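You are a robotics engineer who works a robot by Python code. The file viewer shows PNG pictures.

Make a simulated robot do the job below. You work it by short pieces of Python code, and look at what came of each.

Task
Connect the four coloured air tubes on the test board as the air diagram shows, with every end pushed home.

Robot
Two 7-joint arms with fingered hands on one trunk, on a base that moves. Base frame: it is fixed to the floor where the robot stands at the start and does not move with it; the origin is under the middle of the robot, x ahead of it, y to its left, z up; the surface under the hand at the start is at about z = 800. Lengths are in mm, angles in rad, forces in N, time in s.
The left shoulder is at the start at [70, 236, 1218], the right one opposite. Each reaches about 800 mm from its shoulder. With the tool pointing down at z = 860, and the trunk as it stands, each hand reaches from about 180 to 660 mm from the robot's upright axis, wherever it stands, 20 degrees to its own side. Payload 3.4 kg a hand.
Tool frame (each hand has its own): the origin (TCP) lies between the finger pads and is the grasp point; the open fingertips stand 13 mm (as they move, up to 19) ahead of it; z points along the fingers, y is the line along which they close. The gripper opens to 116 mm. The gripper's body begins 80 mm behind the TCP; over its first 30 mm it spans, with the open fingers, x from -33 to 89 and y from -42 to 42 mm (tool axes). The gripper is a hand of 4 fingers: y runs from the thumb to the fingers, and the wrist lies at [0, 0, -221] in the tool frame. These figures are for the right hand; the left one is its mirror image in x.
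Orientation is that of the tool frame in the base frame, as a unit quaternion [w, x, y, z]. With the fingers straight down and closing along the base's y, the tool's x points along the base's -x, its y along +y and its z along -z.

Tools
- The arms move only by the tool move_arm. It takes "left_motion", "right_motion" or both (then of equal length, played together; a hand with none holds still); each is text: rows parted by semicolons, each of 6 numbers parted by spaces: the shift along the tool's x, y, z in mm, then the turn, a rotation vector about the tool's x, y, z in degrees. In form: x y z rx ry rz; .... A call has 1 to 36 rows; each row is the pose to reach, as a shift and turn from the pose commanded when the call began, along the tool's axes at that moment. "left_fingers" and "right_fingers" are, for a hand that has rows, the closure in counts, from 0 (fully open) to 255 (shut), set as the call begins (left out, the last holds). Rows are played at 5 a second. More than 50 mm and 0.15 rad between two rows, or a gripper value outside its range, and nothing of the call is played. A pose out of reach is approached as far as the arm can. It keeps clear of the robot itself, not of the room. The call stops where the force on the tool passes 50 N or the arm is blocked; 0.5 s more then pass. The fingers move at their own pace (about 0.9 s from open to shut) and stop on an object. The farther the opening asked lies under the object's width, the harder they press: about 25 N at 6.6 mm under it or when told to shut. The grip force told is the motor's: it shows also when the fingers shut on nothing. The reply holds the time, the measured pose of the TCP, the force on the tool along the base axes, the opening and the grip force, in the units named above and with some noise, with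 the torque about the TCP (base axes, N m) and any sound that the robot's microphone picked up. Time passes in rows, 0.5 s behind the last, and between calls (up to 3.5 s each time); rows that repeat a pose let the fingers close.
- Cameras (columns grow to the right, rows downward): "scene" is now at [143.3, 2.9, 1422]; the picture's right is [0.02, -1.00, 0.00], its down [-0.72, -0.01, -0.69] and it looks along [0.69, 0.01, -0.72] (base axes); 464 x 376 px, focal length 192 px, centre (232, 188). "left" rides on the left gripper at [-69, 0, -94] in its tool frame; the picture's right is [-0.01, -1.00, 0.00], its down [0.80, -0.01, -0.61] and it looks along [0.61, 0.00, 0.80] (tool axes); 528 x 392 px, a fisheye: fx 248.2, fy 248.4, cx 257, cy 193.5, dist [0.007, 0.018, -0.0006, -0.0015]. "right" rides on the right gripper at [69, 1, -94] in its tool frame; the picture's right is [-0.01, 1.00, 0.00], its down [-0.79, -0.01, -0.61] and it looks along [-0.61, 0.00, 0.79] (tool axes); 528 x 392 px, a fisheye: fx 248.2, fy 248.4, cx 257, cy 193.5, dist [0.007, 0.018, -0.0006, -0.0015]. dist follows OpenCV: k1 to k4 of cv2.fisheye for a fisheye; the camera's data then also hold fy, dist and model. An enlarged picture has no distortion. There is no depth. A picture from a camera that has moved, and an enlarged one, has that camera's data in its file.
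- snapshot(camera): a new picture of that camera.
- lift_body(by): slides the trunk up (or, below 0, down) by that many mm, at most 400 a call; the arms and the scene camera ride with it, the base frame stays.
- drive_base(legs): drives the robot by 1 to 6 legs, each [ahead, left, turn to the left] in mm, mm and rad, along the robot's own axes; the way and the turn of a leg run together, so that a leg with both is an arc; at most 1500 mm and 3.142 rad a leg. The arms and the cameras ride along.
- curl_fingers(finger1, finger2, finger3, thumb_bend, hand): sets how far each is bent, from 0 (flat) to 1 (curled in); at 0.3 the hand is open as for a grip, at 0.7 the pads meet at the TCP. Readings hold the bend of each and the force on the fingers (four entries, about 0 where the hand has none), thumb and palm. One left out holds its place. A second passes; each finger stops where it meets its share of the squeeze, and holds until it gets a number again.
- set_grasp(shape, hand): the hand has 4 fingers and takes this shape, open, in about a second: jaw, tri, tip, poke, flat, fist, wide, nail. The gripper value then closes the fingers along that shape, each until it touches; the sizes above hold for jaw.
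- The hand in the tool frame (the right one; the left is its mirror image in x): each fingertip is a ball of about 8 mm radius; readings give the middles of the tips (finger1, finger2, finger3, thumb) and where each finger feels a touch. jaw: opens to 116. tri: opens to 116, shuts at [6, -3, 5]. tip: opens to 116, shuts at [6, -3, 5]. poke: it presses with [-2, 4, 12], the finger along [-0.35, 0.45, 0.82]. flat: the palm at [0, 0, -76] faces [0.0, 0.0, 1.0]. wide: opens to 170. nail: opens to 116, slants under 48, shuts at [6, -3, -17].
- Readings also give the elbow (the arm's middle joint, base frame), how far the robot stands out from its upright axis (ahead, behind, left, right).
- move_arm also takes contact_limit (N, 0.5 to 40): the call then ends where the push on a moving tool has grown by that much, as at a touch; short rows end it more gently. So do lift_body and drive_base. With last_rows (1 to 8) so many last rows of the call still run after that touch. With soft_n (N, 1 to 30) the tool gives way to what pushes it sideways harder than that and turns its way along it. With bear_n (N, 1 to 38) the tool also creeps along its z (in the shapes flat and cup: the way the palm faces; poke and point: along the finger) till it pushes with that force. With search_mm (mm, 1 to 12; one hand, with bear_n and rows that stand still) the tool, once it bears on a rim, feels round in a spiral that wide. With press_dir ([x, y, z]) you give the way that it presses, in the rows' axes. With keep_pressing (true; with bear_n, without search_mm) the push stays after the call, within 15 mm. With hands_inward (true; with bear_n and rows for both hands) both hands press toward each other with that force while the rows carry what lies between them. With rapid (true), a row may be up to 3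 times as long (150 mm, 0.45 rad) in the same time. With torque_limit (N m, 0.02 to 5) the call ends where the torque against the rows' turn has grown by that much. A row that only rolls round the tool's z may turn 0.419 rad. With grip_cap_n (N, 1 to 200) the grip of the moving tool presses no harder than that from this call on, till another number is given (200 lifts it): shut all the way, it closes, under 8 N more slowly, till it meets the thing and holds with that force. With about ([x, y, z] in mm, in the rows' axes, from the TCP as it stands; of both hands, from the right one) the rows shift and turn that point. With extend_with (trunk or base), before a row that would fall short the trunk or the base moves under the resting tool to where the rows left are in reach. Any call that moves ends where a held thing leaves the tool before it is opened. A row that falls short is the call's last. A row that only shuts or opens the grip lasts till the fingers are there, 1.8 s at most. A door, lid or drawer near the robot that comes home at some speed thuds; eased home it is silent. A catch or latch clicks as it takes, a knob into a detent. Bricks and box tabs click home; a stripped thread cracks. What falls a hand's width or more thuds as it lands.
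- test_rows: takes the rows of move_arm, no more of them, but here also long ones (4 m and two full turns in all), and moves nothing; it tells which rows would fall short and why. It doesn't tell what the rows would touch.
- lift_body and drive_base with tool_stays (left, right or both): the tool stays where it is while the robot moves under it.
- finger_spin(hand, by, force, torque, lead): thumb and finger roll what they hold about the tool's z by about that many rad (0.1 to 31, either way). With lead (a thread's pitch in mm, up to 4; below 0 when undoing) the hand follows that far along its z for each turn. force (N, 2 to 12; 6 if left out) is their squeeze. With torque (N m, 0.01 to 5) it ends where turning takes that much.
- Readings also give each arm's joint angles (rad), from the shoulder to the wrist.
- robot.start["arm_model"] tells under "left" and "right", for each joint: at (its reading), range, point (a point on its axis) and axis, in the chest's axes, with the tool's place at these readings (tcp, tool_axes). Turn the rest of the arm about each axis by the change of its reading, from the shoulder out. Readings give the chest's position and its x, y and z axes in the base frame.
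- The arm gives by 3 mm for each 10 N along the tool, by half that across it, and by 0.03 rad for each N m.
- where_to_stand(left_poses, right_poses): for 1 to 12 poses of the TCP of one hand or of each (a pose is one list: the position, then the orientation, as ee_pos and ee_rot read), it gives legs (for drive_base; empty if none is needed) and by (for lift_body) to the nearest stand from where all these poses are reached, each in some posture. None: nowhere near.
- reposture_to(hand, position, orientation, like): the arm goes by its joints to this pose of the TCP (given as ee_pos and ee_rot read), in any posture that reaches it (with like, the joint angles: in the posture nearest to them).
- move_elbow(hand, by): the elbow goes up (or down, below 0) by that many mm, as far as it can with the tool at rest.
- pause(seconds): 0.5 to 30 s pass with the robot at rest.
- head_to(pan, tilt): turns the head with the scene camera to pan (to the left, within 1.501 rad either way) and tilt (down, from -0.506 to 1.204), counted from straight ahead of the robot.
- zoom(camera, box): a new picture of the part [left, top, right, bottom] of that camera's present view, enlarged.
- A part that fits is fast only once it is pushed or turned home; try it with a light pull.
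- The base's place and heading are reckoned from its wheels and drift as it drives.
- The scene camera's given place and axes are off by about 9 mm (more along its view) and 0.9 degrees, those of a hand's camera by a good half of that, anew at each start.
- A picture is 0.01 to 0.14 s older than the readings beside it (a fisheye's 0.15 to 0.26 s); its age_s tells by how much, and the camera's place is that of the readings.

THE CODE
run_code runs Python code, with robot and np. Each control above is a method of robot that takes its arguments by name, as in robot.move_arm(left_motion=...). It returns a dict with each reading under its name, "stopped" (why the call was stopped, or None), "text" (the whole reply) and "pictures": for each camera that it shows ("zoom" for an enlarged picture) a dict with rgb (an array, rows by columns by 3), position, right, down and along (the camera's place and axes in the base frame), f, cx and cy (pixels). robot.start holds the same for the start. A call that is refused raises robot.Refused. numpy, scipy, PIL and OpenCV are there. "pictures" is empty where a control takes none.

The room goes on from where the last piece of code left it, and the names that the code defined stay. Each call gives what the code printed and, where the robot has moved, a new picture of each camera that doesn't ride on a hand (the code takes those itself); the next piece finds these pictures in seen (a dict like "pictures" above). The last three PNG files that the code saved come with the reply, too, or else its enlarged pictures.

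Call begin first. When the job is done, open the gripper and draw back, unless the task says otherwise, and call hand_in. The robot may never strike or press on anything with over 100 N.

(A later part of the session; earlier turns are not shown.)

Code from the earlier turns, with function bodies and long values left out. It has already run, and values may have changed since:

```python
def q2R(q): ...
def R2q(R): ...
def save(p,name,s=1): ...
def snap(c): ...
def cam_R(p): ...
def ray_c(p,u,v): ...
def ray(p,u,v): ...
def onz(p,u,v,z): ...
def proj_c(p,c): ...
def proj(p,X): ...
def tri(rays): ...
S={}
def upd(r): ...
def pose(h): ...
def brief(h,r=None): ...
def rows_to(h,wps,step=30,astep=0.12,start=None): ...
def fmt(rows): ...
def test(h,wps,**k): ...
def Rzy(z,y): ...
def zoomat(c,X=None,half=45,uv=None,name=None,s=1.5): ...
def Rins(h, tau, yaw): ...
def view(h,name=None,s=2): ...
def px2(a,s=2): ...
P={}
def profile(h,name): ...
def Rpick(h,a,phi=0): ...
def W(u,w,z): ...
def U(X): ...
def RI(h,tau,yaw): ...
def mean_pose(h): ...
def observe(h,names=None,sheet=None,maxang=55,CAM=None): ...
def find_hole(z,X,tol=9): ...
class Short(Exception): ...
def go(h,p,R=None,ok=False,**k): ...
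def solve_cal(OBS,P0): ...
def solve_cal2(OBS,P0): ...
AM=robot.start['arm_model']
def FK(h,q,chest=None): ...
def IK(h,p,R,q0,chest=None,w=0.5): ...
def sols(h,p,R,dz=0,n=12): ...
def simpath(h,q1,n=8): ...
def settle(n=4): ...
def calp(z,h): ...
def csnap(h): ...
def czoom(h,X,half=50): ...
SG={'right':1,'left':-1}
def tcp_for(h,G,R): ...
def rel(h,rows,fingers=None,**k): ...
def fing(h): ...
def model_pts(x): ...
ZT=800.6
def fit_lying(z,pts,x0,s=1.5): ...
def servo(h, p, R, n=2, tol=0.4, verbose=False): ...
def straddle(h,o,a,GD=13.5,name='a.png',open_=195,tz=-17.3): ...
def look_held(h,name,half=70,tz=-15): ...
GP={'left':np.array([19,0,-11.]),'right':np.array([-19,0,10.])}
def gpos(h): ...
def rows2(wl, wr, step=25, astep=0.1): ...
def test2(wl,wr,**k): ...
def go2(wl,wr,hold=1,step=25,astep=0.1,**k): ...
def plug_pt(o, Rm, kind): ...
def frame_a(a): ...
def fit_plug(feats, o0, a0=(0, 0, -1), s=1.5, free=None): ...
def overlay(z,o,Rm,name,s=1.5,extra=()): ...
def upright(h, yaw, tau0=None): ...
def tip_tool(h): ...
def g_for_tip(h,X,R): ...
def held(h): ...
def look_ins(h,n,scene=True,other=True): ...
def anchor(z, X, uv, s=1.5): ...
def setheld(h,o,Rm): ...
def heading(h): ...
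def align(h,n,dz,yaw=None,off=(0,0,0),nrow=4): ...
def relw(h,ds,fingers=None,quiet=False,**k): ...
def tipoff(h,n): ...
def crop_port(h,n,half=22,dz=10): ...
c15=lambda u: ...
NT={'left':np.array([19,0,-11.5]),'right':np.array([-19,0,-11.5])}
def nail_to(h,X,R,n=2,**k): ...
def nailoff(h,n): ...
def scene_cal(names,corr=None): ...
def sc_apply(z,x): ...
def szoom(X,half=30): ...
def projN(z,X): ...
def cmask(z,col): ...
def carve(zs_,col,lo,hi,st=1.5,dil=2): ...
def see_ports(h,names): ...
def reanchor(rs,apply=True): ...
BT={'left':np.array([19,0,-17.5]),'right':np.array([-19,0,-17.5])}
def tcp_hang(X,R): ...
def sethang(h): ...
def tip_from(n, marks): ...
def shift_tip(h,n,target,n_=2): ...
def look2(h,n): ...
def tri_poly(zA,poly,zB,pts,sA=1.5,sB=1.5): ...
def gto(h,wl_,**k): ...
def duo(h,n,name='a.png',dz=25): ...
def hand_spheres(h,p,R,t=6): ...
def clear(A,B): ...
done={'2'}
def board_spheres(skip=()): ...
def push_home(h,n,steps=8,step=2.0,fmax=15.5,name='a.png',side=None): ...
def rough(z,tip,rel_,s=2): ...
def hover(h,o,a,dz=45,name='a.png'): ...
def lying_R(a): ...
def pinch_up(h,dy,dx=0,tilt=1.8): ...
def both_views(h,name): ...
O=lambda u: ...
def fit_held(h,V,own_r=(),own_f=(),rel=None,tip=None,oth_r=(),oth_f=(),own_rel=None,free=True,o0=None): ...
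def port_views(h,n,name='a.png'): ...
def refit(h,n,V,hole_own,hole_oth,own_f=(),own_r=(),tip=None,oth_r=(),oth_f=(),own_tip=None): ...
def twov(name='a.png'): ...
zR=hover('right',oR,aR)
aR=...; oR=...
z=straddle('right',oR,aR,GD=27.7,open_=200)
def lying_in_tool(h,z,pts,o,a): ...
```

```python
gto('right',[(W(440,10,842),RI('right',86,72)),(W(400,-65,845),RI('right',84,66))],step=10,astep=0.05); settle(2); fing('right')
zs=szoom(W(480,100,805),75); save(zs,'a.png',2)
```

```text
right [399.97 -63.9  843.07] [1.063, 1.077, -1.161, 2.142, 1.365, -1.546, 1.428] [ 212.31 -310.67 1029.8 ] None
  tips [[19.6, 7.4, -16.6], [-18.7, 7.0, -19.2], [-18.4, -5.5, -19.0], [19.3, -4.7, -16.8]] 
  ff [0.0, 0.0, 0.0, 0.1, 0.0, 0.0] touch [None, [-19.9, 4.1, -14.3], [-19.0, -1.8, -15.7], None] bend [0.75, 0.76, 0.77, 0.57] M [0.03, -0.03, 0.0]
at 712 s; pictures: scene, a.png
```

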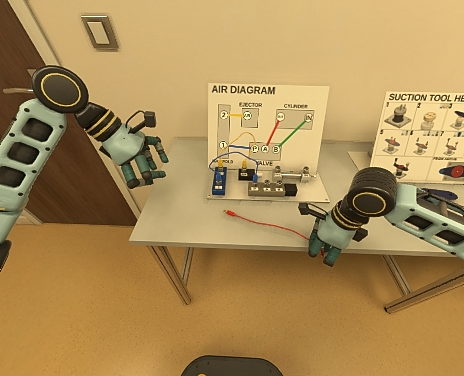

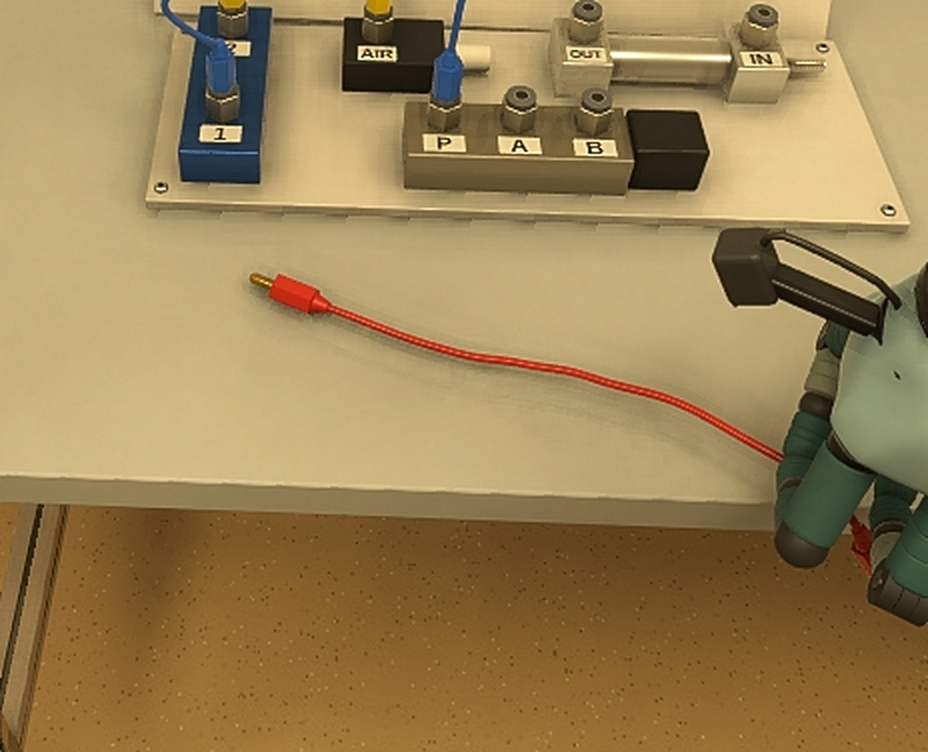

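```python
a=snap('right'); save(a,'a.png',2)
save(szoom(W(400,-65,830),32),'b.png',1.5)
z=czoom('left',W(400,-55,830),half=25); save(z,'c.png',1.5)
```

```text
at 712 s; pictures: a.png, b.png, c.png
```

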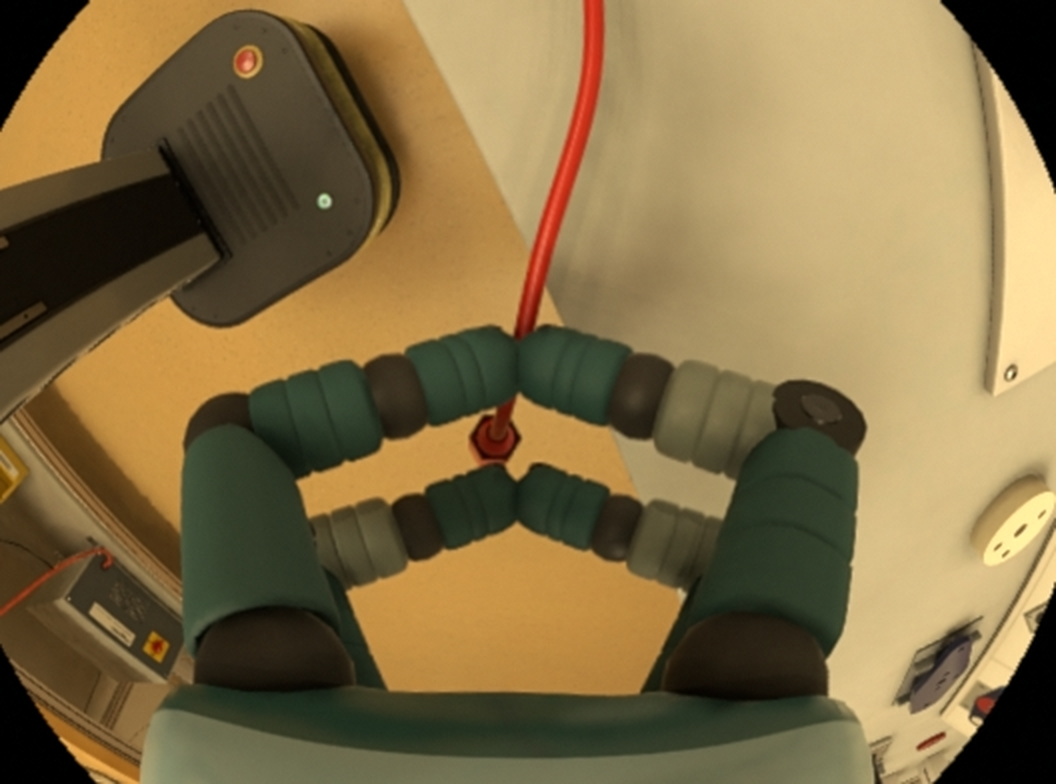

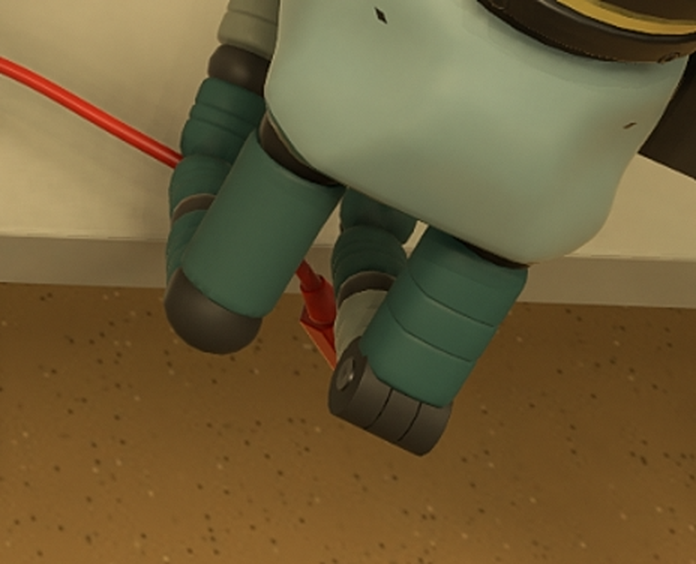

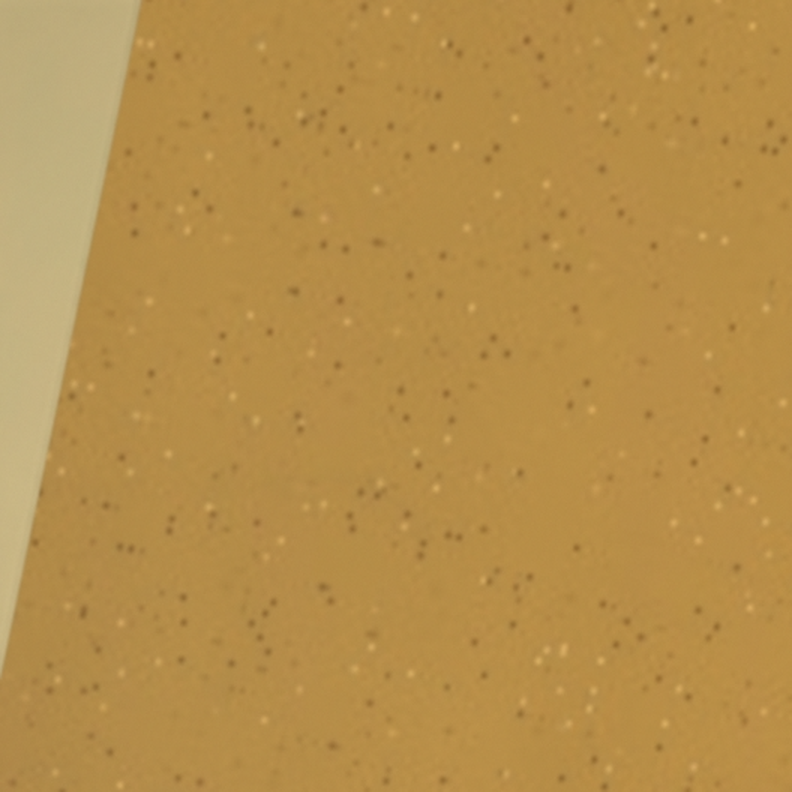

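```python
zs2=szoom(W(410,-45,830),40); zr=csnap('right')
save(zs2,'b.png',1.5); save(zr,'a.png',2)
p,R=pose('right')
print(U(p+R@np.array([19,0,-11.5])), proj(zs2,p+R@np.array([19,0,-11.5]))*1.5, proj(zr,p+R@np.array([19,0,-11.5]))*2)
fing('right')
```

```text
[415.42 -28.72 841.48] [295.98 247.25] [508.96 355.35]
  tips [[19.6, 7.4, -16.6], [-18.7, 7.0, -19.2], [-18.4, -5.5, -19.0], [19.3, -4.7, -16.8]] 
  ff [0.0, 0.0, 0.0, 0.1, 0.0, 0.0] touch [None, [-19.9, 4.1, -14.3], [-19.0, -1.8, -15.7], None] bend [0.75, 0.76, 0.77, 0.57] M [0.03, -0.03, 0.0]
at 712 s; pictures: b.png, a.png
```

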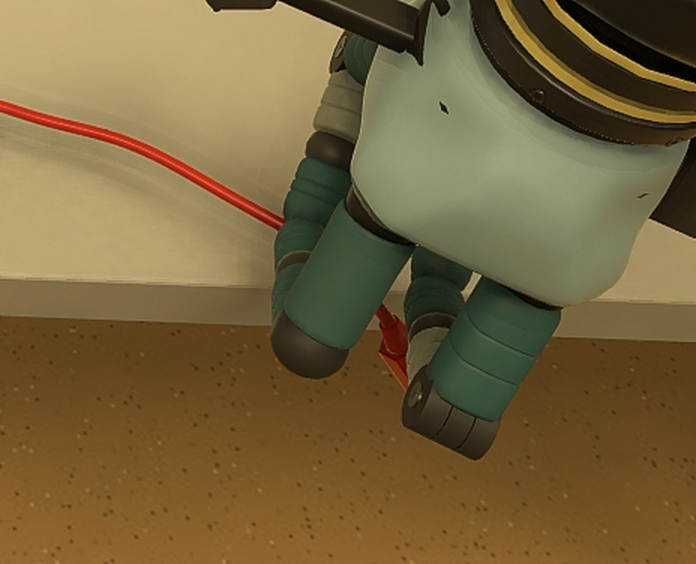

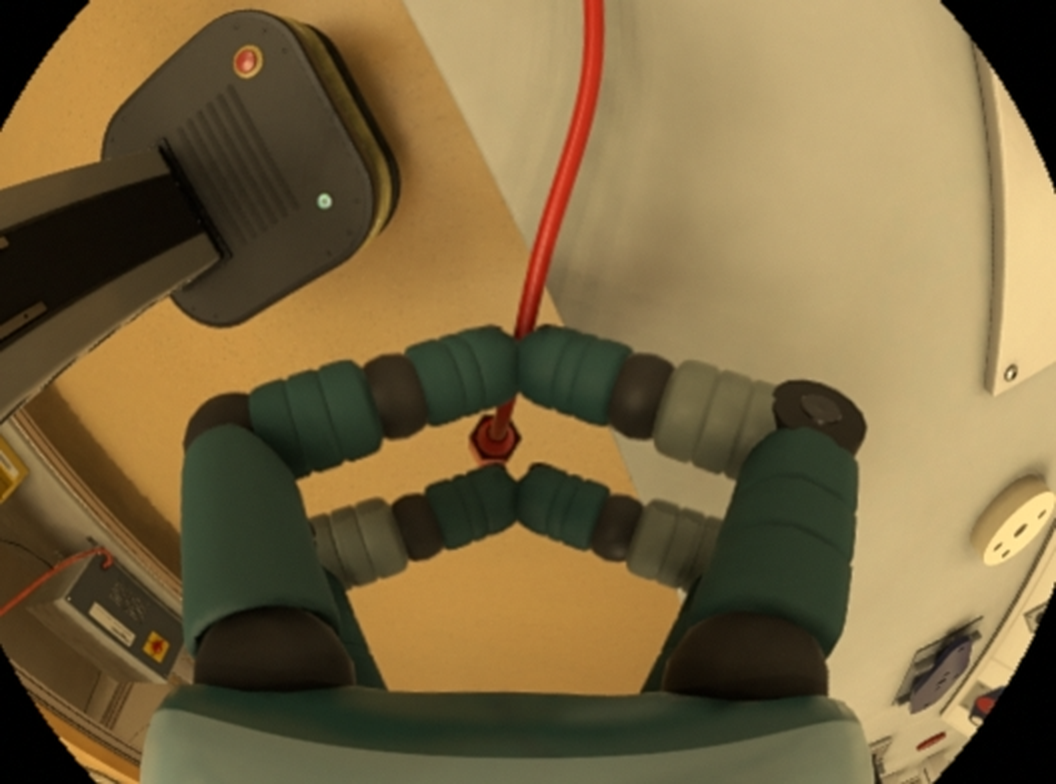

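```python
X,e=tri([ray(zs2,*px2((390,322),1.5)),ray(zr,*px2((498,432),2))]); print('cone end',U(X),e)
poly=[(596,0),(592,70),(578,150),(553,220),(535,285),(522,335),(505,405),(498,432)]
out=tri_poly(zr,poly,zs2,[(275,222),(220,190),(160,156),(100,133),(380,310)],sA=2,sB=1.5)
```

```text
cone end [400.05 -55.65 827.03] [1.1767419538297024, 1.1767419538297554]
(275, 222) -> [524. 328.] [421.29 -22.67 845.41] res 0.0 right tool [ 27.29   2.95 -14.52]
(220, 190) -> [547. 240.] [431.98  -8.96 844.23] res 0.0 right tool [ 43.89   7.26 -11.45]
(160, 156) -> [581. 133.] [445.03   6.07 840.93] res 0.1 right tool [62.4  13.21 -6.03]
(100, 133) -> [594.  36.] [454.94  22.   836.79] res 0.1 right tool [80.37 15.92  0.17]
(380, 310) -> [498. 432.] [401.61 -52.19 831.5 ] res 0.7 right tool [-9.   -3.23 -4.64]
at 712 s; pictures: none, as the robot has not moved
```

```python
ds=[W(0,0,z) for z in (3,6,9,12,15)]+[W(u,-u*0.35,15) for u in np.arange(6,73,6)]
r=relw('right',ds+[ds[-1]]); fing('right')
save(snap('right'),'b.png',2)
zs=szoom(W(480,60,805),75); save(zs,'a.png',2)
```

```text
tips [[19.6, 7.4, -16.6], [-18.7, 7.0, -19.2], [-18.4, -5.5, -19.0], [19.3, -4.7, -16.8]] 
  ff [0.1, 0.0, 0.0, 0.0, 0.1, 0.1] touch [None, [-19.9, 4.1, -14.3], [-19.0, -1.8, -15.7], None] bend [0.75, 0.76, 0.77, 0.57] M [-0.01, 0.0, -0.02]
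at 716 s; pictures: scene, b.png, a.png
```

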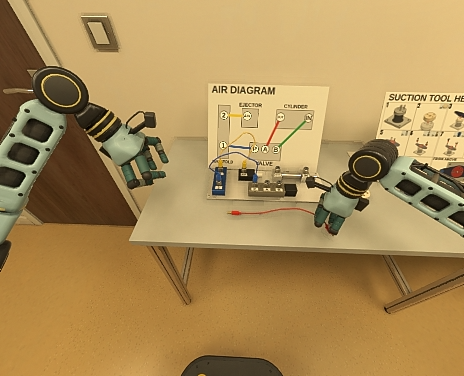

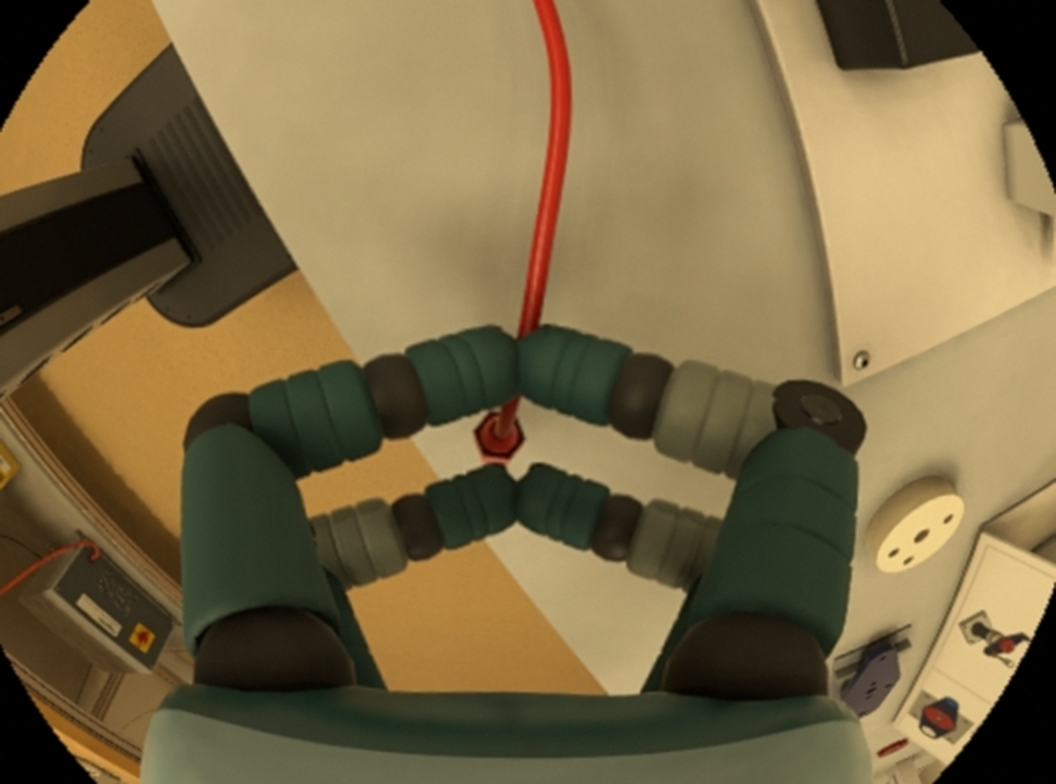

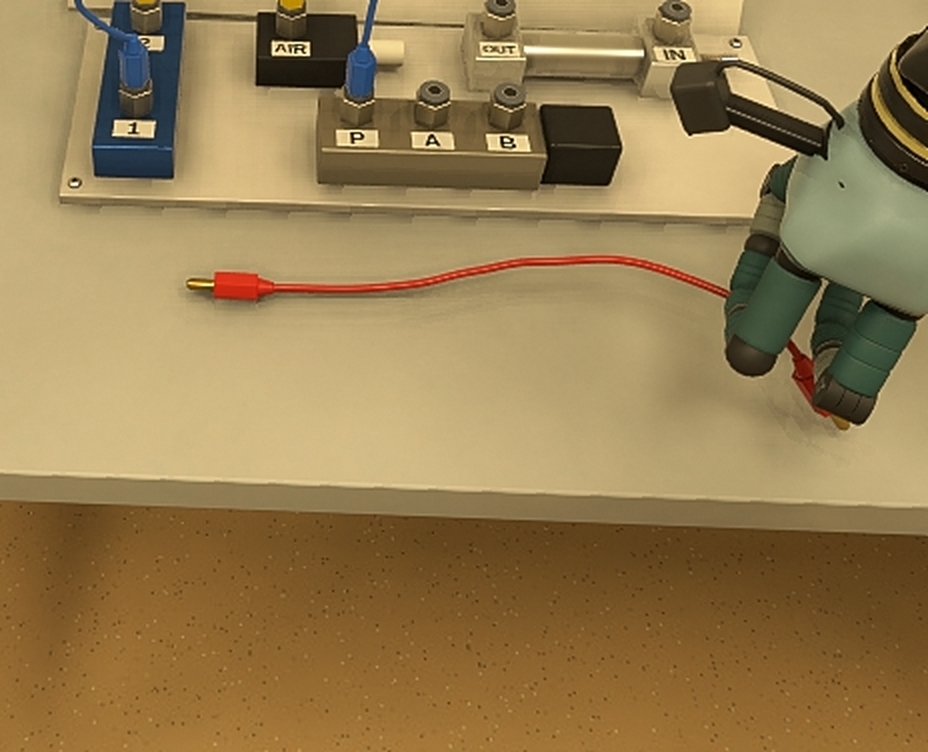

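```python
gto('right',[(W(470,-140,858),RI('right',84,74)),(W(470,-205,856),RI('right',86,82))],step=8,astep=0.04)
zs=szoom(W(480,-60,805),75); save(zs,'a.png',2); save(snap('right'),'b.png',2)
```

```text
right [ 470.21 -203.95  854.54] [1.103, 1.192, -1.108, 1.756, 1.461, -1.574, 0.674] [ 191.73 -326.43 1048.3 ] None
at 720 s; pictures: scene, a.png, b.png
```

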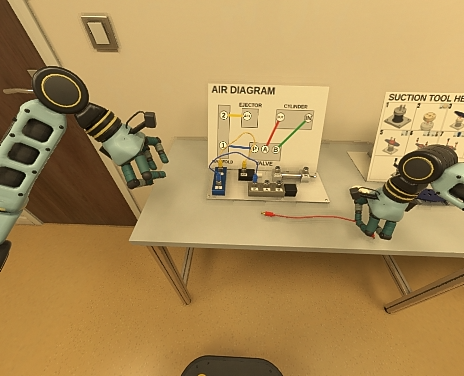

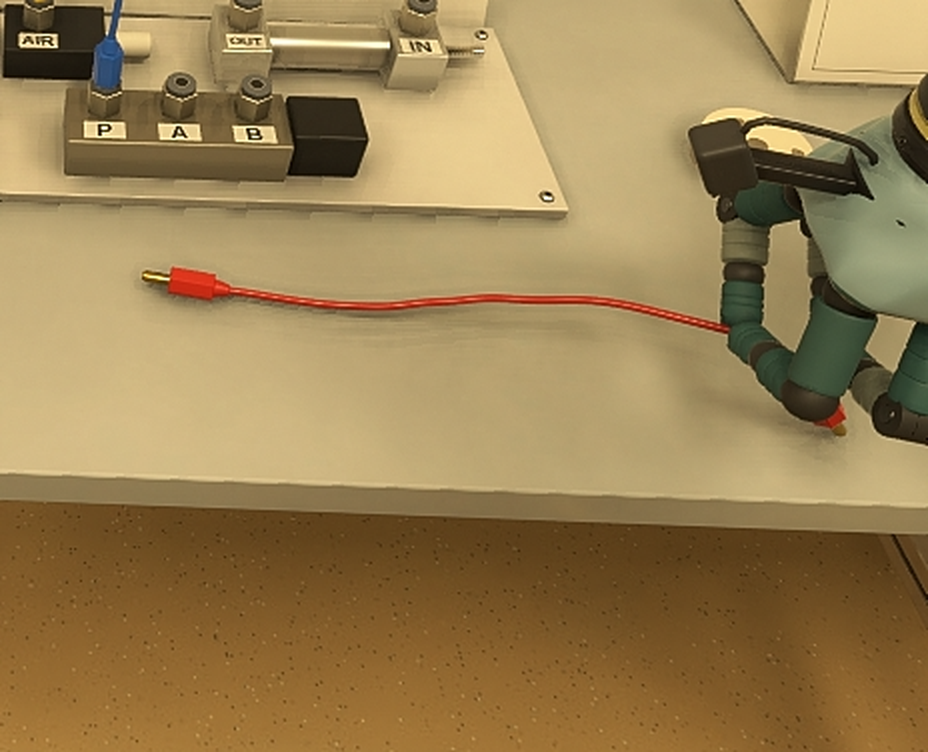

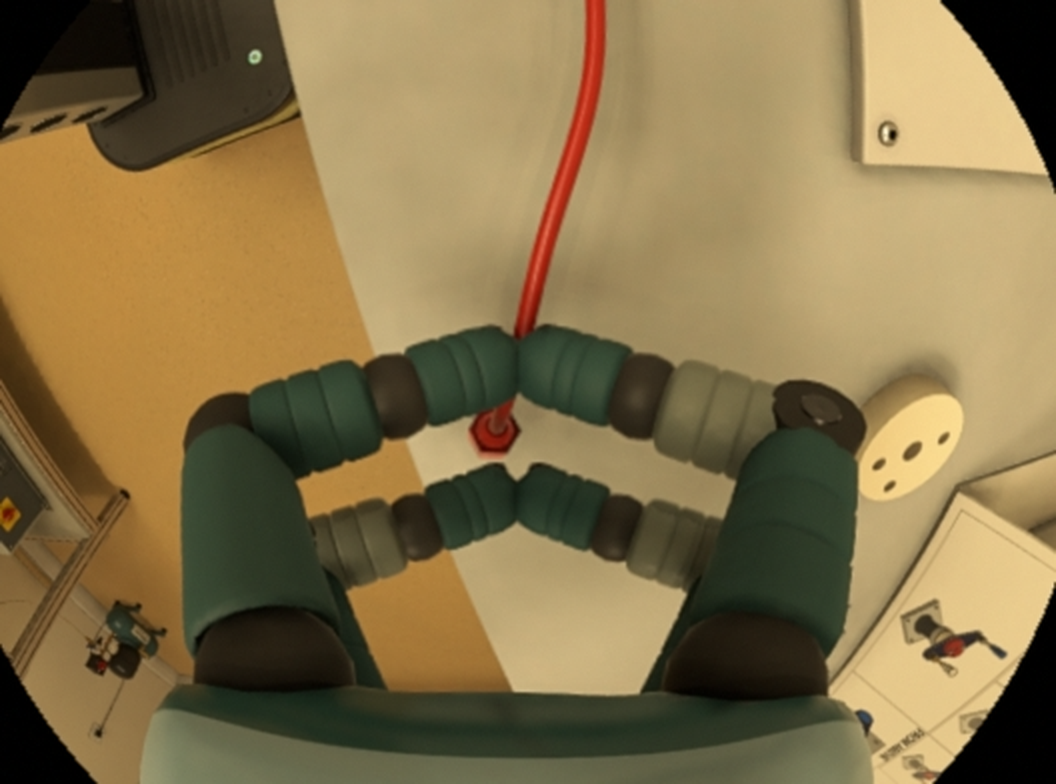

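```python
r=relw('right',[W(0.25*d,0.3*d,-d) for d in np.arange(4,37,4)],contact_limit=3)
rel('right',[[0]*6]*4,fingers=195)
relw('right',[[0,0,d] for d in (10,25,50,80,110,110)])
zs=szoom(W(480,-60,805),75); save(zs,'a.png',2)
print({k:S[k] for k in S if 'stand' in k or 'robot' in k or 'chest' in k})
```

```text
right t 724.0 stop None p [508.7 -62.8 804.1] z [-0.    0.07 -1.  ] y [1.   0.08 0.  ] F [-0.2, -0.8, -0.5] w 27.6 gf 0.1
{'robot x, y, heading': [-34.7, 148.7, 0.228], 'stands out': [569.0, 263.0, 498.0, 544.0], 'chest position': [-30.8, 148.5, 1092.2], 'chest axes': [[0.9737, 0.228, -0.0028], [-0.228, 0.9737, 0.0003], [0.0028, 0.0003, 1.0]]}
at 726 s; pictures: scene, a.png
```

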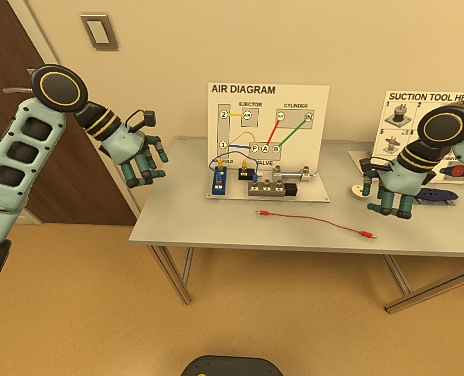

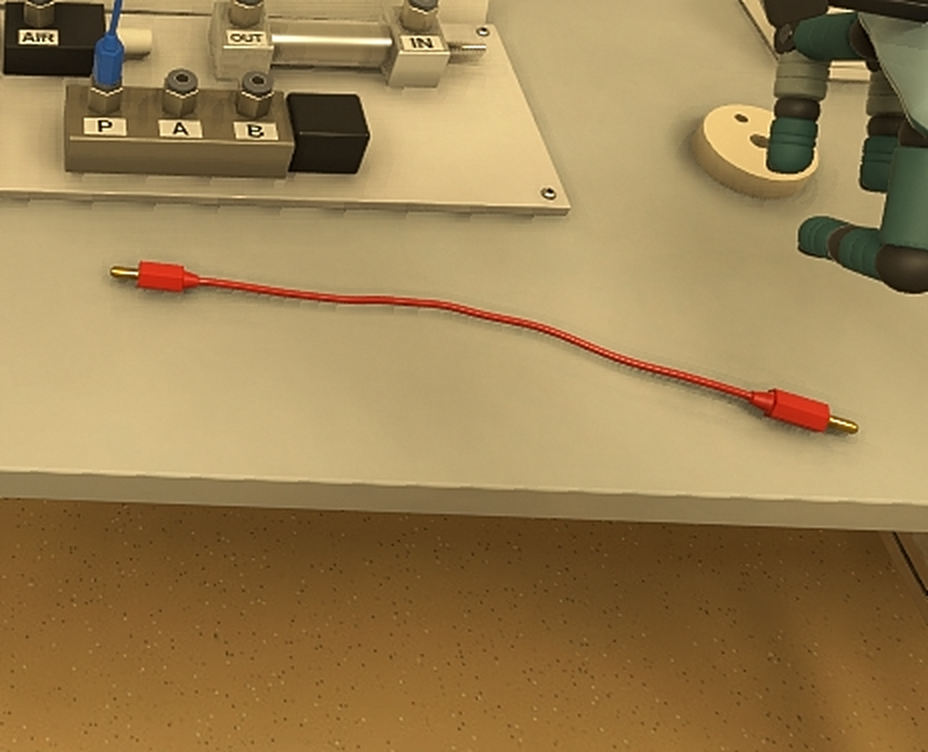

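```python
oR,aR=rough(zs,(858,428),(750,397)); oL,aL=rough(zs,(111,272),(198,281))
R=Rpick('left',aL); G=oL-aL*27; G[2]=ZT+9; T=G-R@np.array([19,0,-17.3]); print(U(G))
for t in (21,15): print(t,clear(hand_spheres('left',T,R,t),board_spheres()))
# insertion clearances
def ins_pose(h,n,yaw,tau=5):
    R=RI(h,tau,yaw); return P[n]+[0,0,24.5]-R@NT[h],R
dn=set(done)
for h,n,extra,yaws in [('right','OUT',[],(20,30,40,50,60,70)),('left','A',['OUT'],(-30,-20,-10,0,10,20)),('right','A',['OUT'],(0,10,20,30,40)),('right','IN',['OUT','A'],(10,20,30,45,60)),('left','B',['OUT','A','IN'],(-20,-10,0,10,20)),('right','B',['OUT','A','IN'],(10,20,30,45,60))]:
    done|=set(extra)
    for tau in (0,8):
        print(h,n,tau,[(y,)+clear(hand_spheres(h,*ins_pose(h,n,y,tau),8),board_spheres([n])) for y in yaws])
    done.clear(); done|=dn
print(done)
```

```text
[ 459.69 -232.22  807.  ] -108.05834411269421 45.03761609104206
[530.85 106.34 807.  ] 85.59670169795602 43.913573550137585
[527.69  65.26 809.6 ]
21 (-13.0, 'lo+k', 'valve')
15 (-9.6, 'lo+k', 'valve')
right OUT 0 [(20, 11.4, 'palm', 'B'), (30, 12.9, 'lo-k', 'B'), (40, 13.7, 'lo-k', 'B'), (50, 13.9, 'lo-k', 'B'), (60, 13.4, 'lo-k', 'B'), (70, 12.5, 'palm', 'IN')]
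right OUT 8 [(20, 19.1, 'box', 'B'), (30, 20.5, 'lo-k', 'B'), (40, 19.9, 'lo-k', 'B'), (50, 18.8, 'lo-k', 'B'), (60, 16.9, 'lo-k', 'B'), (70, 16.6, 'lo+k', 'card')]
left A 0 [(-30, -8.3, 'lo+', 'Pcone'), (-20, -9.9, 'lo+', 'Pcone'), (-10, -4.0, 'lo+', 'Pcone'), (0, 1.5, 'lo+', 'Pplug'), (10, 7.3, 'lo+', 'Pplug'), (20, 12.8, 'lo+', 'Pplug')]
left A 8 [(-30, -8.4, 'lo+', 'Pcone'), (-20, -10.3, 'lo+', 'Pcone'), (-10, -4.3, 'lo+', 'Pcone'), (0, 2.3, 'lo+', 'Pcone'), (10, 8.0, 'lo+', 'Pplug'), (20, 13.2, 'lo+', 'Pplug')]
right A 0 [(0, 1.5, 'lo-', 'Pplug'), (10, 7.3, 'lo-', 'Pplug'), (20, 12.8, 'lo-', 'Pplug'), (30, 14.3, 'lo+', 'B'), (40, 15.7, 'lo+', 'B')]
right A 8 [(0, 2.3, 'lo-', 'Pcone'), (10, 8.0, 'lo-', 'Pplug'), (20, 13.2, 'lo-', 'Pplug'), (30, 16.5, 'lo+', 'B'), (40, 17.8, 'lo+', 'B')]
right IN 0 [(10, 35.8, 'lo-k', 'cyl'), (20, 36.5, 'lo+', 'cyl'), (30, 36.4, 'lo+', 'cyl'), (45, 35.0, 'lo+k', 'card'), (60, 21.5, 'lo+k', 'card')]
right IN 8 [(10, 37.3, 'lo-', 'cyl'), (20, 37.2, 'lo+', 'cyl'), (30, 37.2, 'lo+', 'cyl'), (45, 36.6, 'lo+k', 'card'), (60, 22.7, 'lo+k', 'card')]
left B 0 [(-20, -10.0, 'lo+', 'Acone'), (-10, -4.0, 'lo+', 'Acone'), (0, 1.5, 'lo+', 'Aplug'), (10, 7.3, 'lo+', 'Aplug'), (20, 12.8, 'lo+', 'Aplug')]
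left B 8 [(-20, -10.3, 'lo+', 'Acone'), (-10, -4.3, 'lo+', 'Acone'), (0, 2.3, 'lo+', 'Acone'), (10, 8.0, 'lo+', 'Aplug'), (20, 13.2, 'lo+', 'Aplug')]
right B 0 [(10, 7.3, 'lo-', 'Aplug'), (20, 12.8, 'lo-', 'Aplug'), (30, 17.5, 'lo-', 'Aplug'), (45, 23.0, 'lo-', 'Aplug'), (60, 25.9, 'lo-n', 'Aplug')]
right B 8 [(10, 8.0, 'lo-', 'Aplug'), (20, 13.2, 'lo-', 'Aplug'), (30, 17.8, 'lo-', 'Aplug'), (45, 23.2, 'lo-', 'Aplug'), (60, 26.2, 'lo-', 'Aplug')]
{'1', 'P', 'AIR', '2'}
at 726 s; pictures: none, as the robot has not moved
```

```python
print(np.array(AM['left']['range']))
ch0=np.array(S['chest position']); print(U(ch0))
qd={'right':np.array([0.211, 0.518, -0.4, 1.953, 1.312, -0.541, 0.892]),'left':np.array([0.499, 0.342, -0.333, 1.613, 1.33, -0.74, 0.808])}
for ub,wb in[(0,-60),(70,-60),(70,-120),(110,-100)]:
    ch=W(ub,wb,ch0[2]); print('base',ub,wb)
    for h,n,y in[('right','OUT',48),('left','A',14),('right','IN',45),('left','B',14)]:
        p,R=ins_pose(h,n,y,7); q,e=IK(h,p,R,qd[h],ch,w=3); print('  ',h,n,q,round(e,1),U(FK(h,q,ch)[2][3]))
```

```text
[[-1.15  2.97]
 [-0.4   2.57]
 [-2.57  2.57]
 [ 0.03  2.51]
 [-2.86  2.86]
 [-2.01  2.01]
 [-3.    3.  ]]
[   2.65  151.64 1092.2 ]
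base 0 -60
   right OUT [ 0.94  0.05 -0.88  0.9   1.71 -0.26  0.55] 0.0 [ 300.43 -287.19  944.4 ]
   left A [ 0.31  0.02 -0.52  1.71 -0.9  -0.93  2.54] 0.0 [170.87 168.86 838.92]
   right IN [ 0.79  0.26 -0.7   1.14  1.57 -0.38  0.64] 0.0 [ 275.88 -346.69  918.37]
   left B [ 0.38 -0.01 -0.63  1.62 -0.95 -1.02  2.63] 0.0 [187.51 157.21 847.13]
base 70 -60
   right OUT [ 0.75  0.23 -0.92  1.38  0.8  -0.27  1.48] 0.0 [ 337.31 -334.94  905.81]
   left A [ 0.09  0.06 -0.56  1.98 -0.97 -0.99  2.5 ] 0.0 [182.7  176.85 821.74]
   right IN [ 0.64  0.46 -0.78  1.55  1.08 -0.3   1.24] 0.0 [ 306.92 -397.78  899.49]
   left B [ 0.17  0.02 -0.67  1.89 -1.03 -1.08  2.57] 0.0 [202.37 165.31 826.16]
base 70 -120
   right OUT [ 0.81  0.06 -0.96  1.22  0.57 -0.24  1.67] 0.0 [ 348.01 -346.48  914.04]
   left A [-0.01  0.09 -0.37  2.07 -0.83 -0.86  2.37] 0.0 [158.77 129.46 818.92]
   right IN [ 0.66  0.29 -0.81  1.47  0.78 -0.31  1.45] 0.0 [ 319.69 -413.19  892.93]
   left B [ 0.05  0.07 -0.5   2.01 -0.93 -0.94  2.46] 0.0 [174.31 121.46 820.45]
base 110 -100
   right OUT [ 0.63  0.13 -0.87  1.48  0.45 -0.35  1.69] 0.0 [ 355.64 -349.36  881.94]
   left A [-0.12  0.1  -0.46  2.18 -0.94 -0.91  2.42] 0.0 [168.66 149.88 817.96]
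   right IN [ 0.48  0.34 -0.7   1.7   0.7  -0.4   1.45] 0.0 [ 321.34 -409.28  868.45]
   left B [-0.04  0.08 -0.59  2.11 -1.03 -1.01  2.49] 0.0 [187.99 141.41 817.9 ]
at 726 s; pictures: none, as the robot has not moved
```

```python
wl=[(W(440,380,1000),RI('left',50,-50))]; wr=[(W(440,-100,1000),RI('right',50,50))]
if test2(wl,wr): go2(wl,wr)
r=upd(robot.drive_base(legs=[[40,-230,0]])); print(r['stopped'],S['robot x, y, heading'])
wl=[(W(500,130,960),RI('left',30,-25))]; wr=[(W(510,-130,960),RI('right',30,35))]
if test2(wl,wr): go2(wl,wr)
settle(3)
free_ports=['OUT','IN','A','B']
rs=see_ports('left',free_ports)+see_ports('right',free_ports); T_=reanchor(rs,apply=False); twov()
```

```text
9 rows
every row is in reach
left G [441.18 380.26 999.45] q [0.623, 1.084, -0.213, 2.19, 1.541, -1.468, 1.506] F [-0.4, 0.0, 0.2] ff [0.0, 0.0, 0.0, 0.1] elb [ 164.08  630.65 1000.9 ]
right G [440.55 -98.58 997.54] q [1.159, 1.496, -0.887, 2.176, 1.829, -1.134, 1.375] F [-0.1, -0.8, 0.4] ff [0.0, 0.0, 0.0, 0.0] elb [ 118.21 -355.14 1091.4 ]
None [55.2, -64.8, 0.227]
9 rows
every row is in reach
left G [499.36 129.89 960.7 ] q [0.065, 1.047, -0.019, 2.492, 0.84, -1.051, 2.026] F [0.1, 0.2, 0.0] ff [0.0, 0.1, 0.1, 0.1] elb [147.4  395.04 958.7 ]
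right G [ 509.62 -131.56  959.43] q [1.03, 0.894, -1.086, 2.365, 0.625, -1.073, 2.424] F [0.5, -0.3, 0.0] ff [0.0, 0.0, 0.1, 0.0] elb [ 282.95 -510.02 1004.1 ]
['OUT', 'IN', 'A', 'B', 'OUT', 'IN', 'A', 'B'] shift [ 0.96 -2.15 -2.2 ] deg 0.11534762570235865 res [0.2 0.1 0.3 0.2 0.3 0.3 0.1 0.1]
at 735 s; pictures: scene, a.png
```

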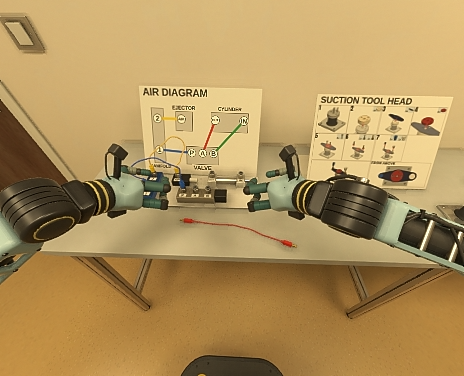

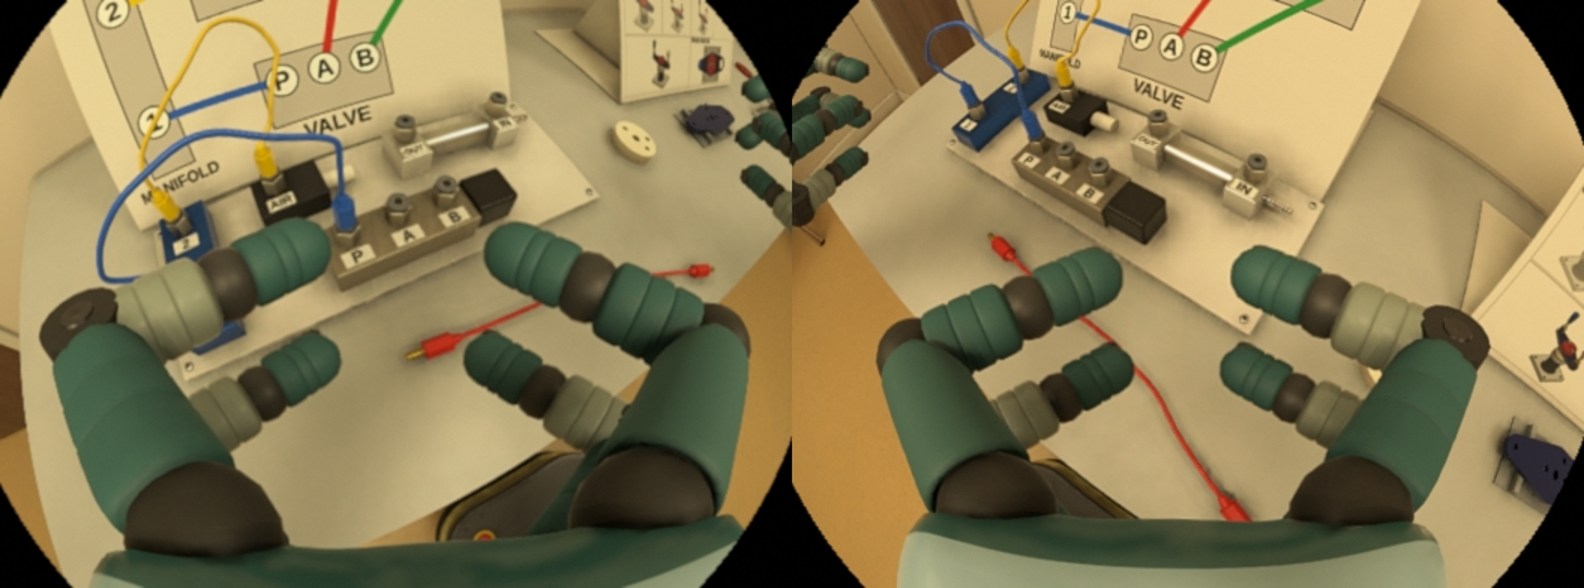

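```python
reanchor(rs)
gto('left',[(W(530,110,950),RI('left',15,-20))])
r=upd(robot.move_elbow(hand='left',by=-80)); print(r['text'].split('\n')[0],S['left_joint angles'],U(np.array(S['left_elbow'])))
p,R=ins_pose('left','A',14,7)
print(test('left',[(W(560,85,940)-RI('left',8,0)@GP['left'],RI('left',8,0)),(p+[0,0,30],R),(p,R)],step=20,astep=0.1))
```

```text
['OUT', 'IN', 'A', 'B', 'OUT', 'IN', 'A', 'B'] shift [ 0.96 -2.15 -2.2 ] deg 0.11534762570235865 res [0.2 0.1 0.3 0.2 0.3 0.3 0.1 0.1]
left [531.31 110.88 950.67] [-0.021, 0.801, -0.152, 2.457, 0.356, -0.841, 2.082] [135.61 353.72 897.6 ] None
time_s: 737.5 [-0.068, 0.232, 0.01, 2.457, 0.452, -1.054, 1.484] [121.17 219.81 823.5 ]
every row is in reach
left fingertips at the last pose, as now bent (base frame): [[580.0, 225.0, 918.0], [576.0, 223.0, 880.0], [600.0, 177.0, 881.0], [604.0, 179.0, 918.0]]
at 738 s; pictures: scene
```

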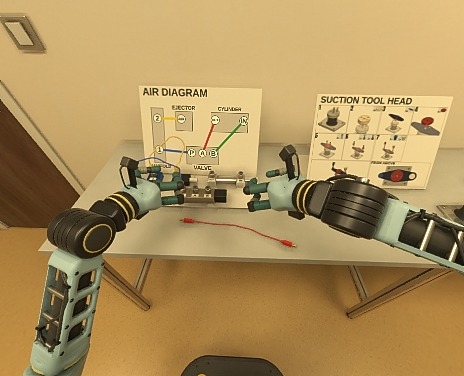

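```python
wl=[(W(500,120,960),RI('left',30,-45)),(W(480,170,990),RI('left',60,-80))]; wr=[(W(490,-170,970),RI('right',45,52)),(W(475,-195,950),RI('right',70,68))]
if test2(wl,wr): go2(wl,wr)
oR=T_(oR) if False else oR+W(0.96,-2.15,0)
zR=hover('right',oR,aR)
```

```text
14 rows
every row is in reach
left G [478.41 166.25 988.43] q [0.789, 0.93, -0.309, 1.955, 1.67, -1.827, 0.984] F [0.1, 0.5, -0.1] ff [0.0, 0.0, 0.0, 0.0] elb [248.51 372.01 989.5 ]
right G [ 477.23 -193.8   948.17] q [1.354, 0.84, -1.145, 2.032, 1.562, -1.518, 1.548] F [0.3, 0.6, 0.7] ff [0.1, 0.0, 0.1, 0.0] elb [ 311.5  -500.26 1060.4 ]
right [ 473.69 -193.46  857.6 ] [1.347, 0.627, -1.403, 1.866, 1.403, -1.66, 1.538] [ 347.79 -448.48 1041.3 ] None
at 745 s; pictures: scene, a.png
```

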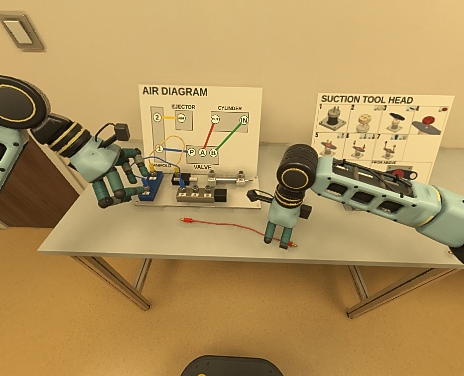

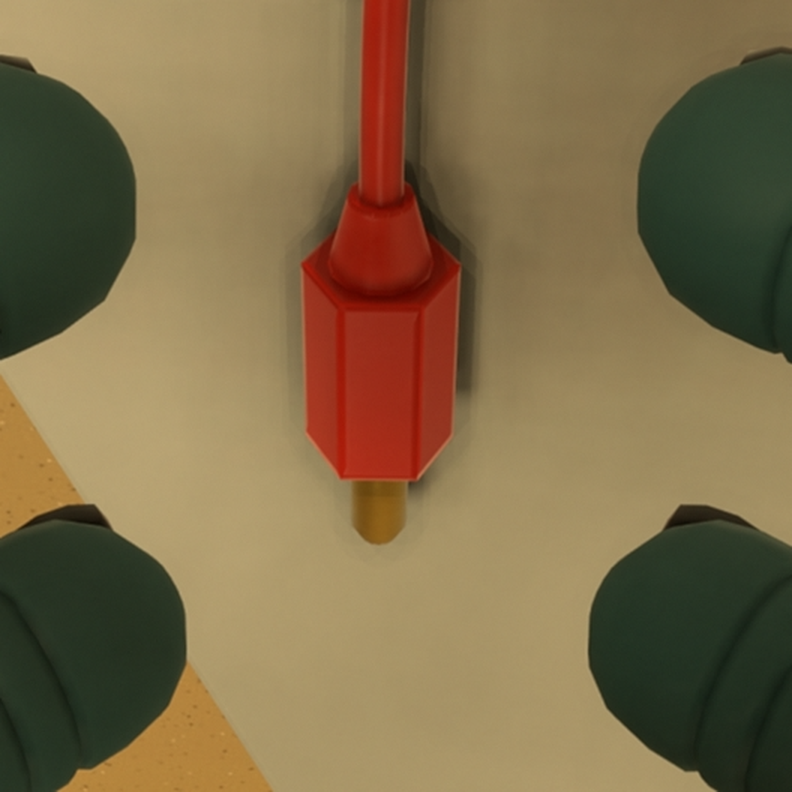

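```python
oR,aR=fit_lying(zR,[(302,264),(340,308),(421,308),(461,265),(307,432),(341,479),(417,480),(452,434)],[oR[0],oR[1],np.arctan2(aR[1],aR[0]),807])
z=straddle('right',oR,aR,GD=28.5,open_=200)
```

```text
front face [ 500.94 -112.41  805.29] yaw -96.81293369386965 res 1.7141652733108685
off [ 1.89  1.01 19.1 ]
stopped in row 13 (right hand): the force on the tool changed by as much as was asked; the commanded pose now lies on the row's line, as far along as the tool got
[ 2.26  1.84 -0.37] [ 0.29 -0.66  2.32]
  tips [[18.5, 20.8, -16.9], [-19.7, 21.8, -18.3], [-18.5, -20.9, -16.8], [18.3, -21.4, -17.2]] 
  ff [0.4, 0.0, 0.1, 0.0, 1.6, 0.1] touch [[21.9, 18.7, -8.0], None, None, [21.4, -19.0, -8.7]] bend [0.66, 0.66, 0.65, 0.48] M [0.04, 0.0, 0.03]
at 757 s; pictures: scene, a.png
```

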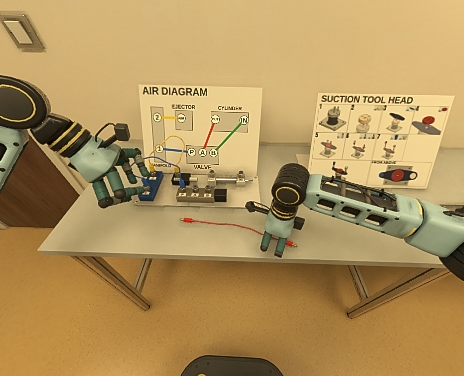

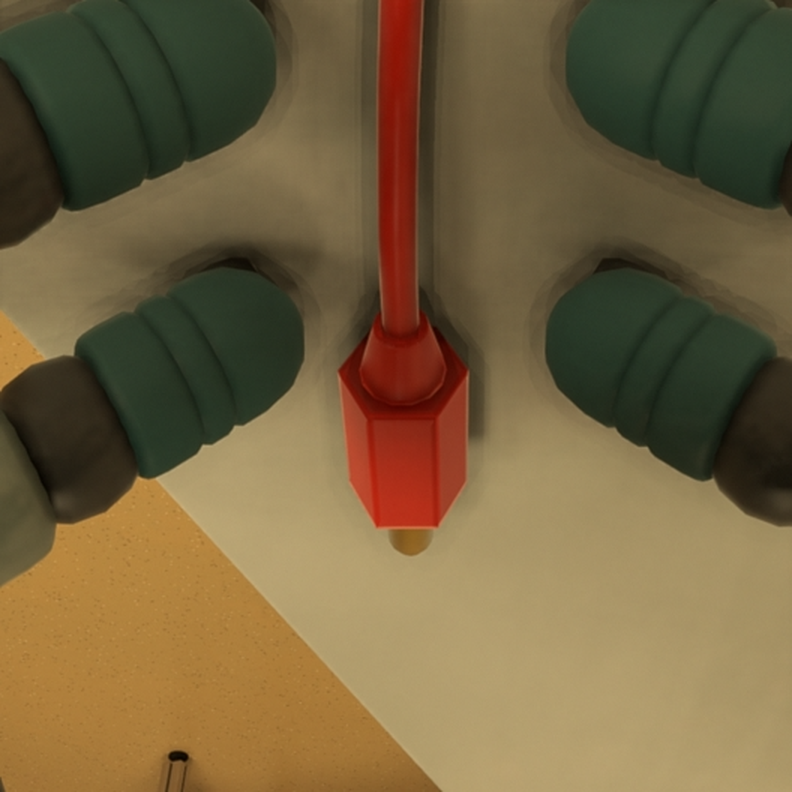

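```python
o2,a2=lying_in_tool('right',z,[(339,373),(370,418),(436,417),(469,371),(349,482),(376,527),(438,526),(466,481)],oR,aR)
```

```text
front face [ 500.94 -111.95  805.34] yaw -97.1943519165704 res 1.664500249450498
cone(27.7) in tool [-21.51  -1.79 -13.31] axis [-1. -0.  0.]
at 757 s; pictures: none, as the robot has not moved
```

```python
def reseat(h,dx,dy,tilt):
    s=SG[h]
    rel(h,[[0,0,-2,0,0,0],[dx*0.5,dy*0.5,-2.5,0,tilt*s*0.5,0],[dx,dy,-2.5,0,tilt*s,0],[dx,dy,-1.5,0,tilt*s,0],[dx,dy,-0.5,0,tilt*s,0]])
    rel(h,[[0]*6]*5,bear_n=3); settle(2); fing(h)
    p,R=pose(h); z=czoom(h,p+R@BT[h],half=80); save(z,'a.png',1.5); return z
z=reseat('right',-3.2,-1.6,1.8)
p,R=pose('right'); print(R.T@(o2-a2*27.7-p))
```

```text
right t 758.0 stop None p [506.2 -67.9 791.7] z [ 0.    0.03 -1.  ] y [ 0.99 -0.12 -0.  ] F [-0.4, -0.2, 0.6] w 25.6 gf 0.0
right t 759.4 stop None p [505.9 -68.  791.2] z [ 0.    0.03 -1.  ] y [ 0.99 -0.12 -0.  ] F [0.3, 0.5, 4.5] w 25.1 gf 0.0
  tips [[18.5, 20.8, -16.9], [-18.7, 19.5, -16.1], [-19.0, -20.1, -16.4], [18.3, -21.4, -17.2]] 
  ff [0.0, 2.0, 1.9, 0.0, 0.0, 0.0] touch [None, [-23.3, 17.7, -8.2], [-22.9, -18.7, -7.6], None] bend [0.65, 0.66, 0.66, 0.48] M [-0.11, 0.03, -0.01]
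[-16.14   0.61 -14.47]
at 760 s; pictures: scene, a.png
```

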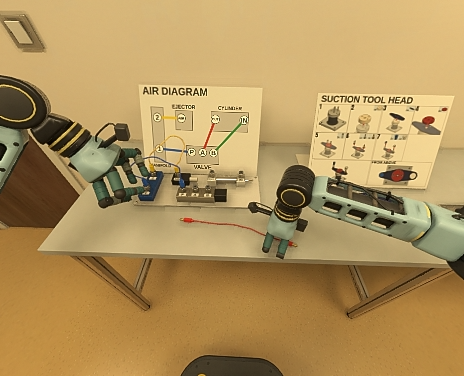

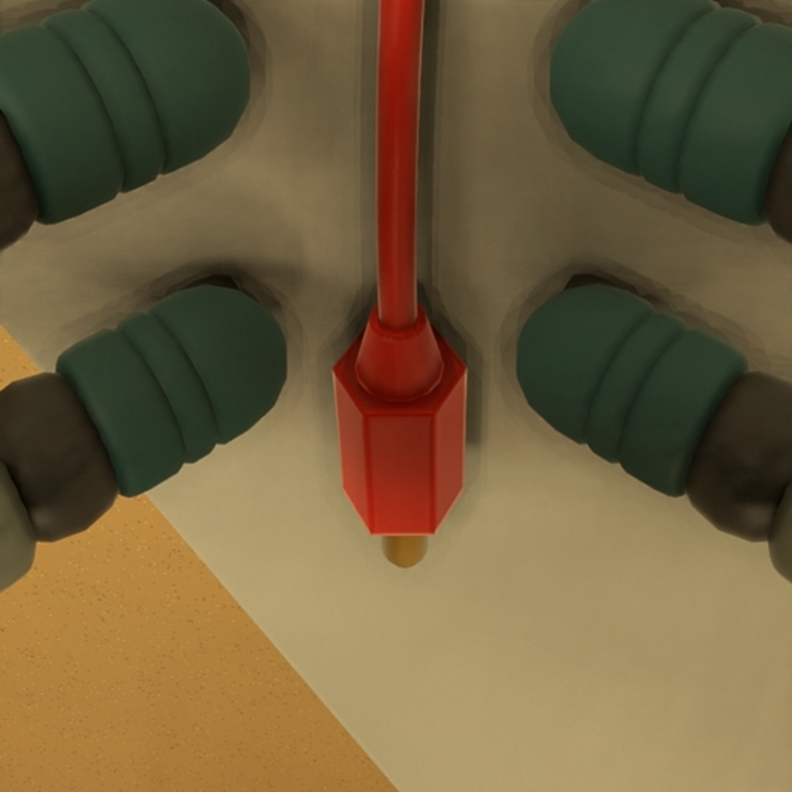

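```python
o3,a3=lying_in_tool('right',z,[(332,370),(364,414),(433,414),(467,368),(342,488),(371,533),(435,533),(464,487)],oR,aR)
p,R=pose('right'); zt=czoom('right',p+R@BT['right']+[0,0,-3],half=70)
lying_in_tool('right',zt,[None,(372,478),(453,478),None,(347,565),(381,621),(455,621),(488,563)],oR,aR)
```

```text
front face [ 500.66 -112.77  804.79] yaw -96.68799441630352 res 2.2056018810257
cone(27.7) in tool [-17.     0.19 -13.96] axis [-1.    0.01 -0.03]
front face [ 502.   -113.6   807.51] yaw -96.29191186873727 res 0.9024887437028042
cone(27.7) in tool [-17.58   1.43 -16.69] axis [-1.    0.01 -0.03]
at 760 s; pictures: 1498_zoom.png
```

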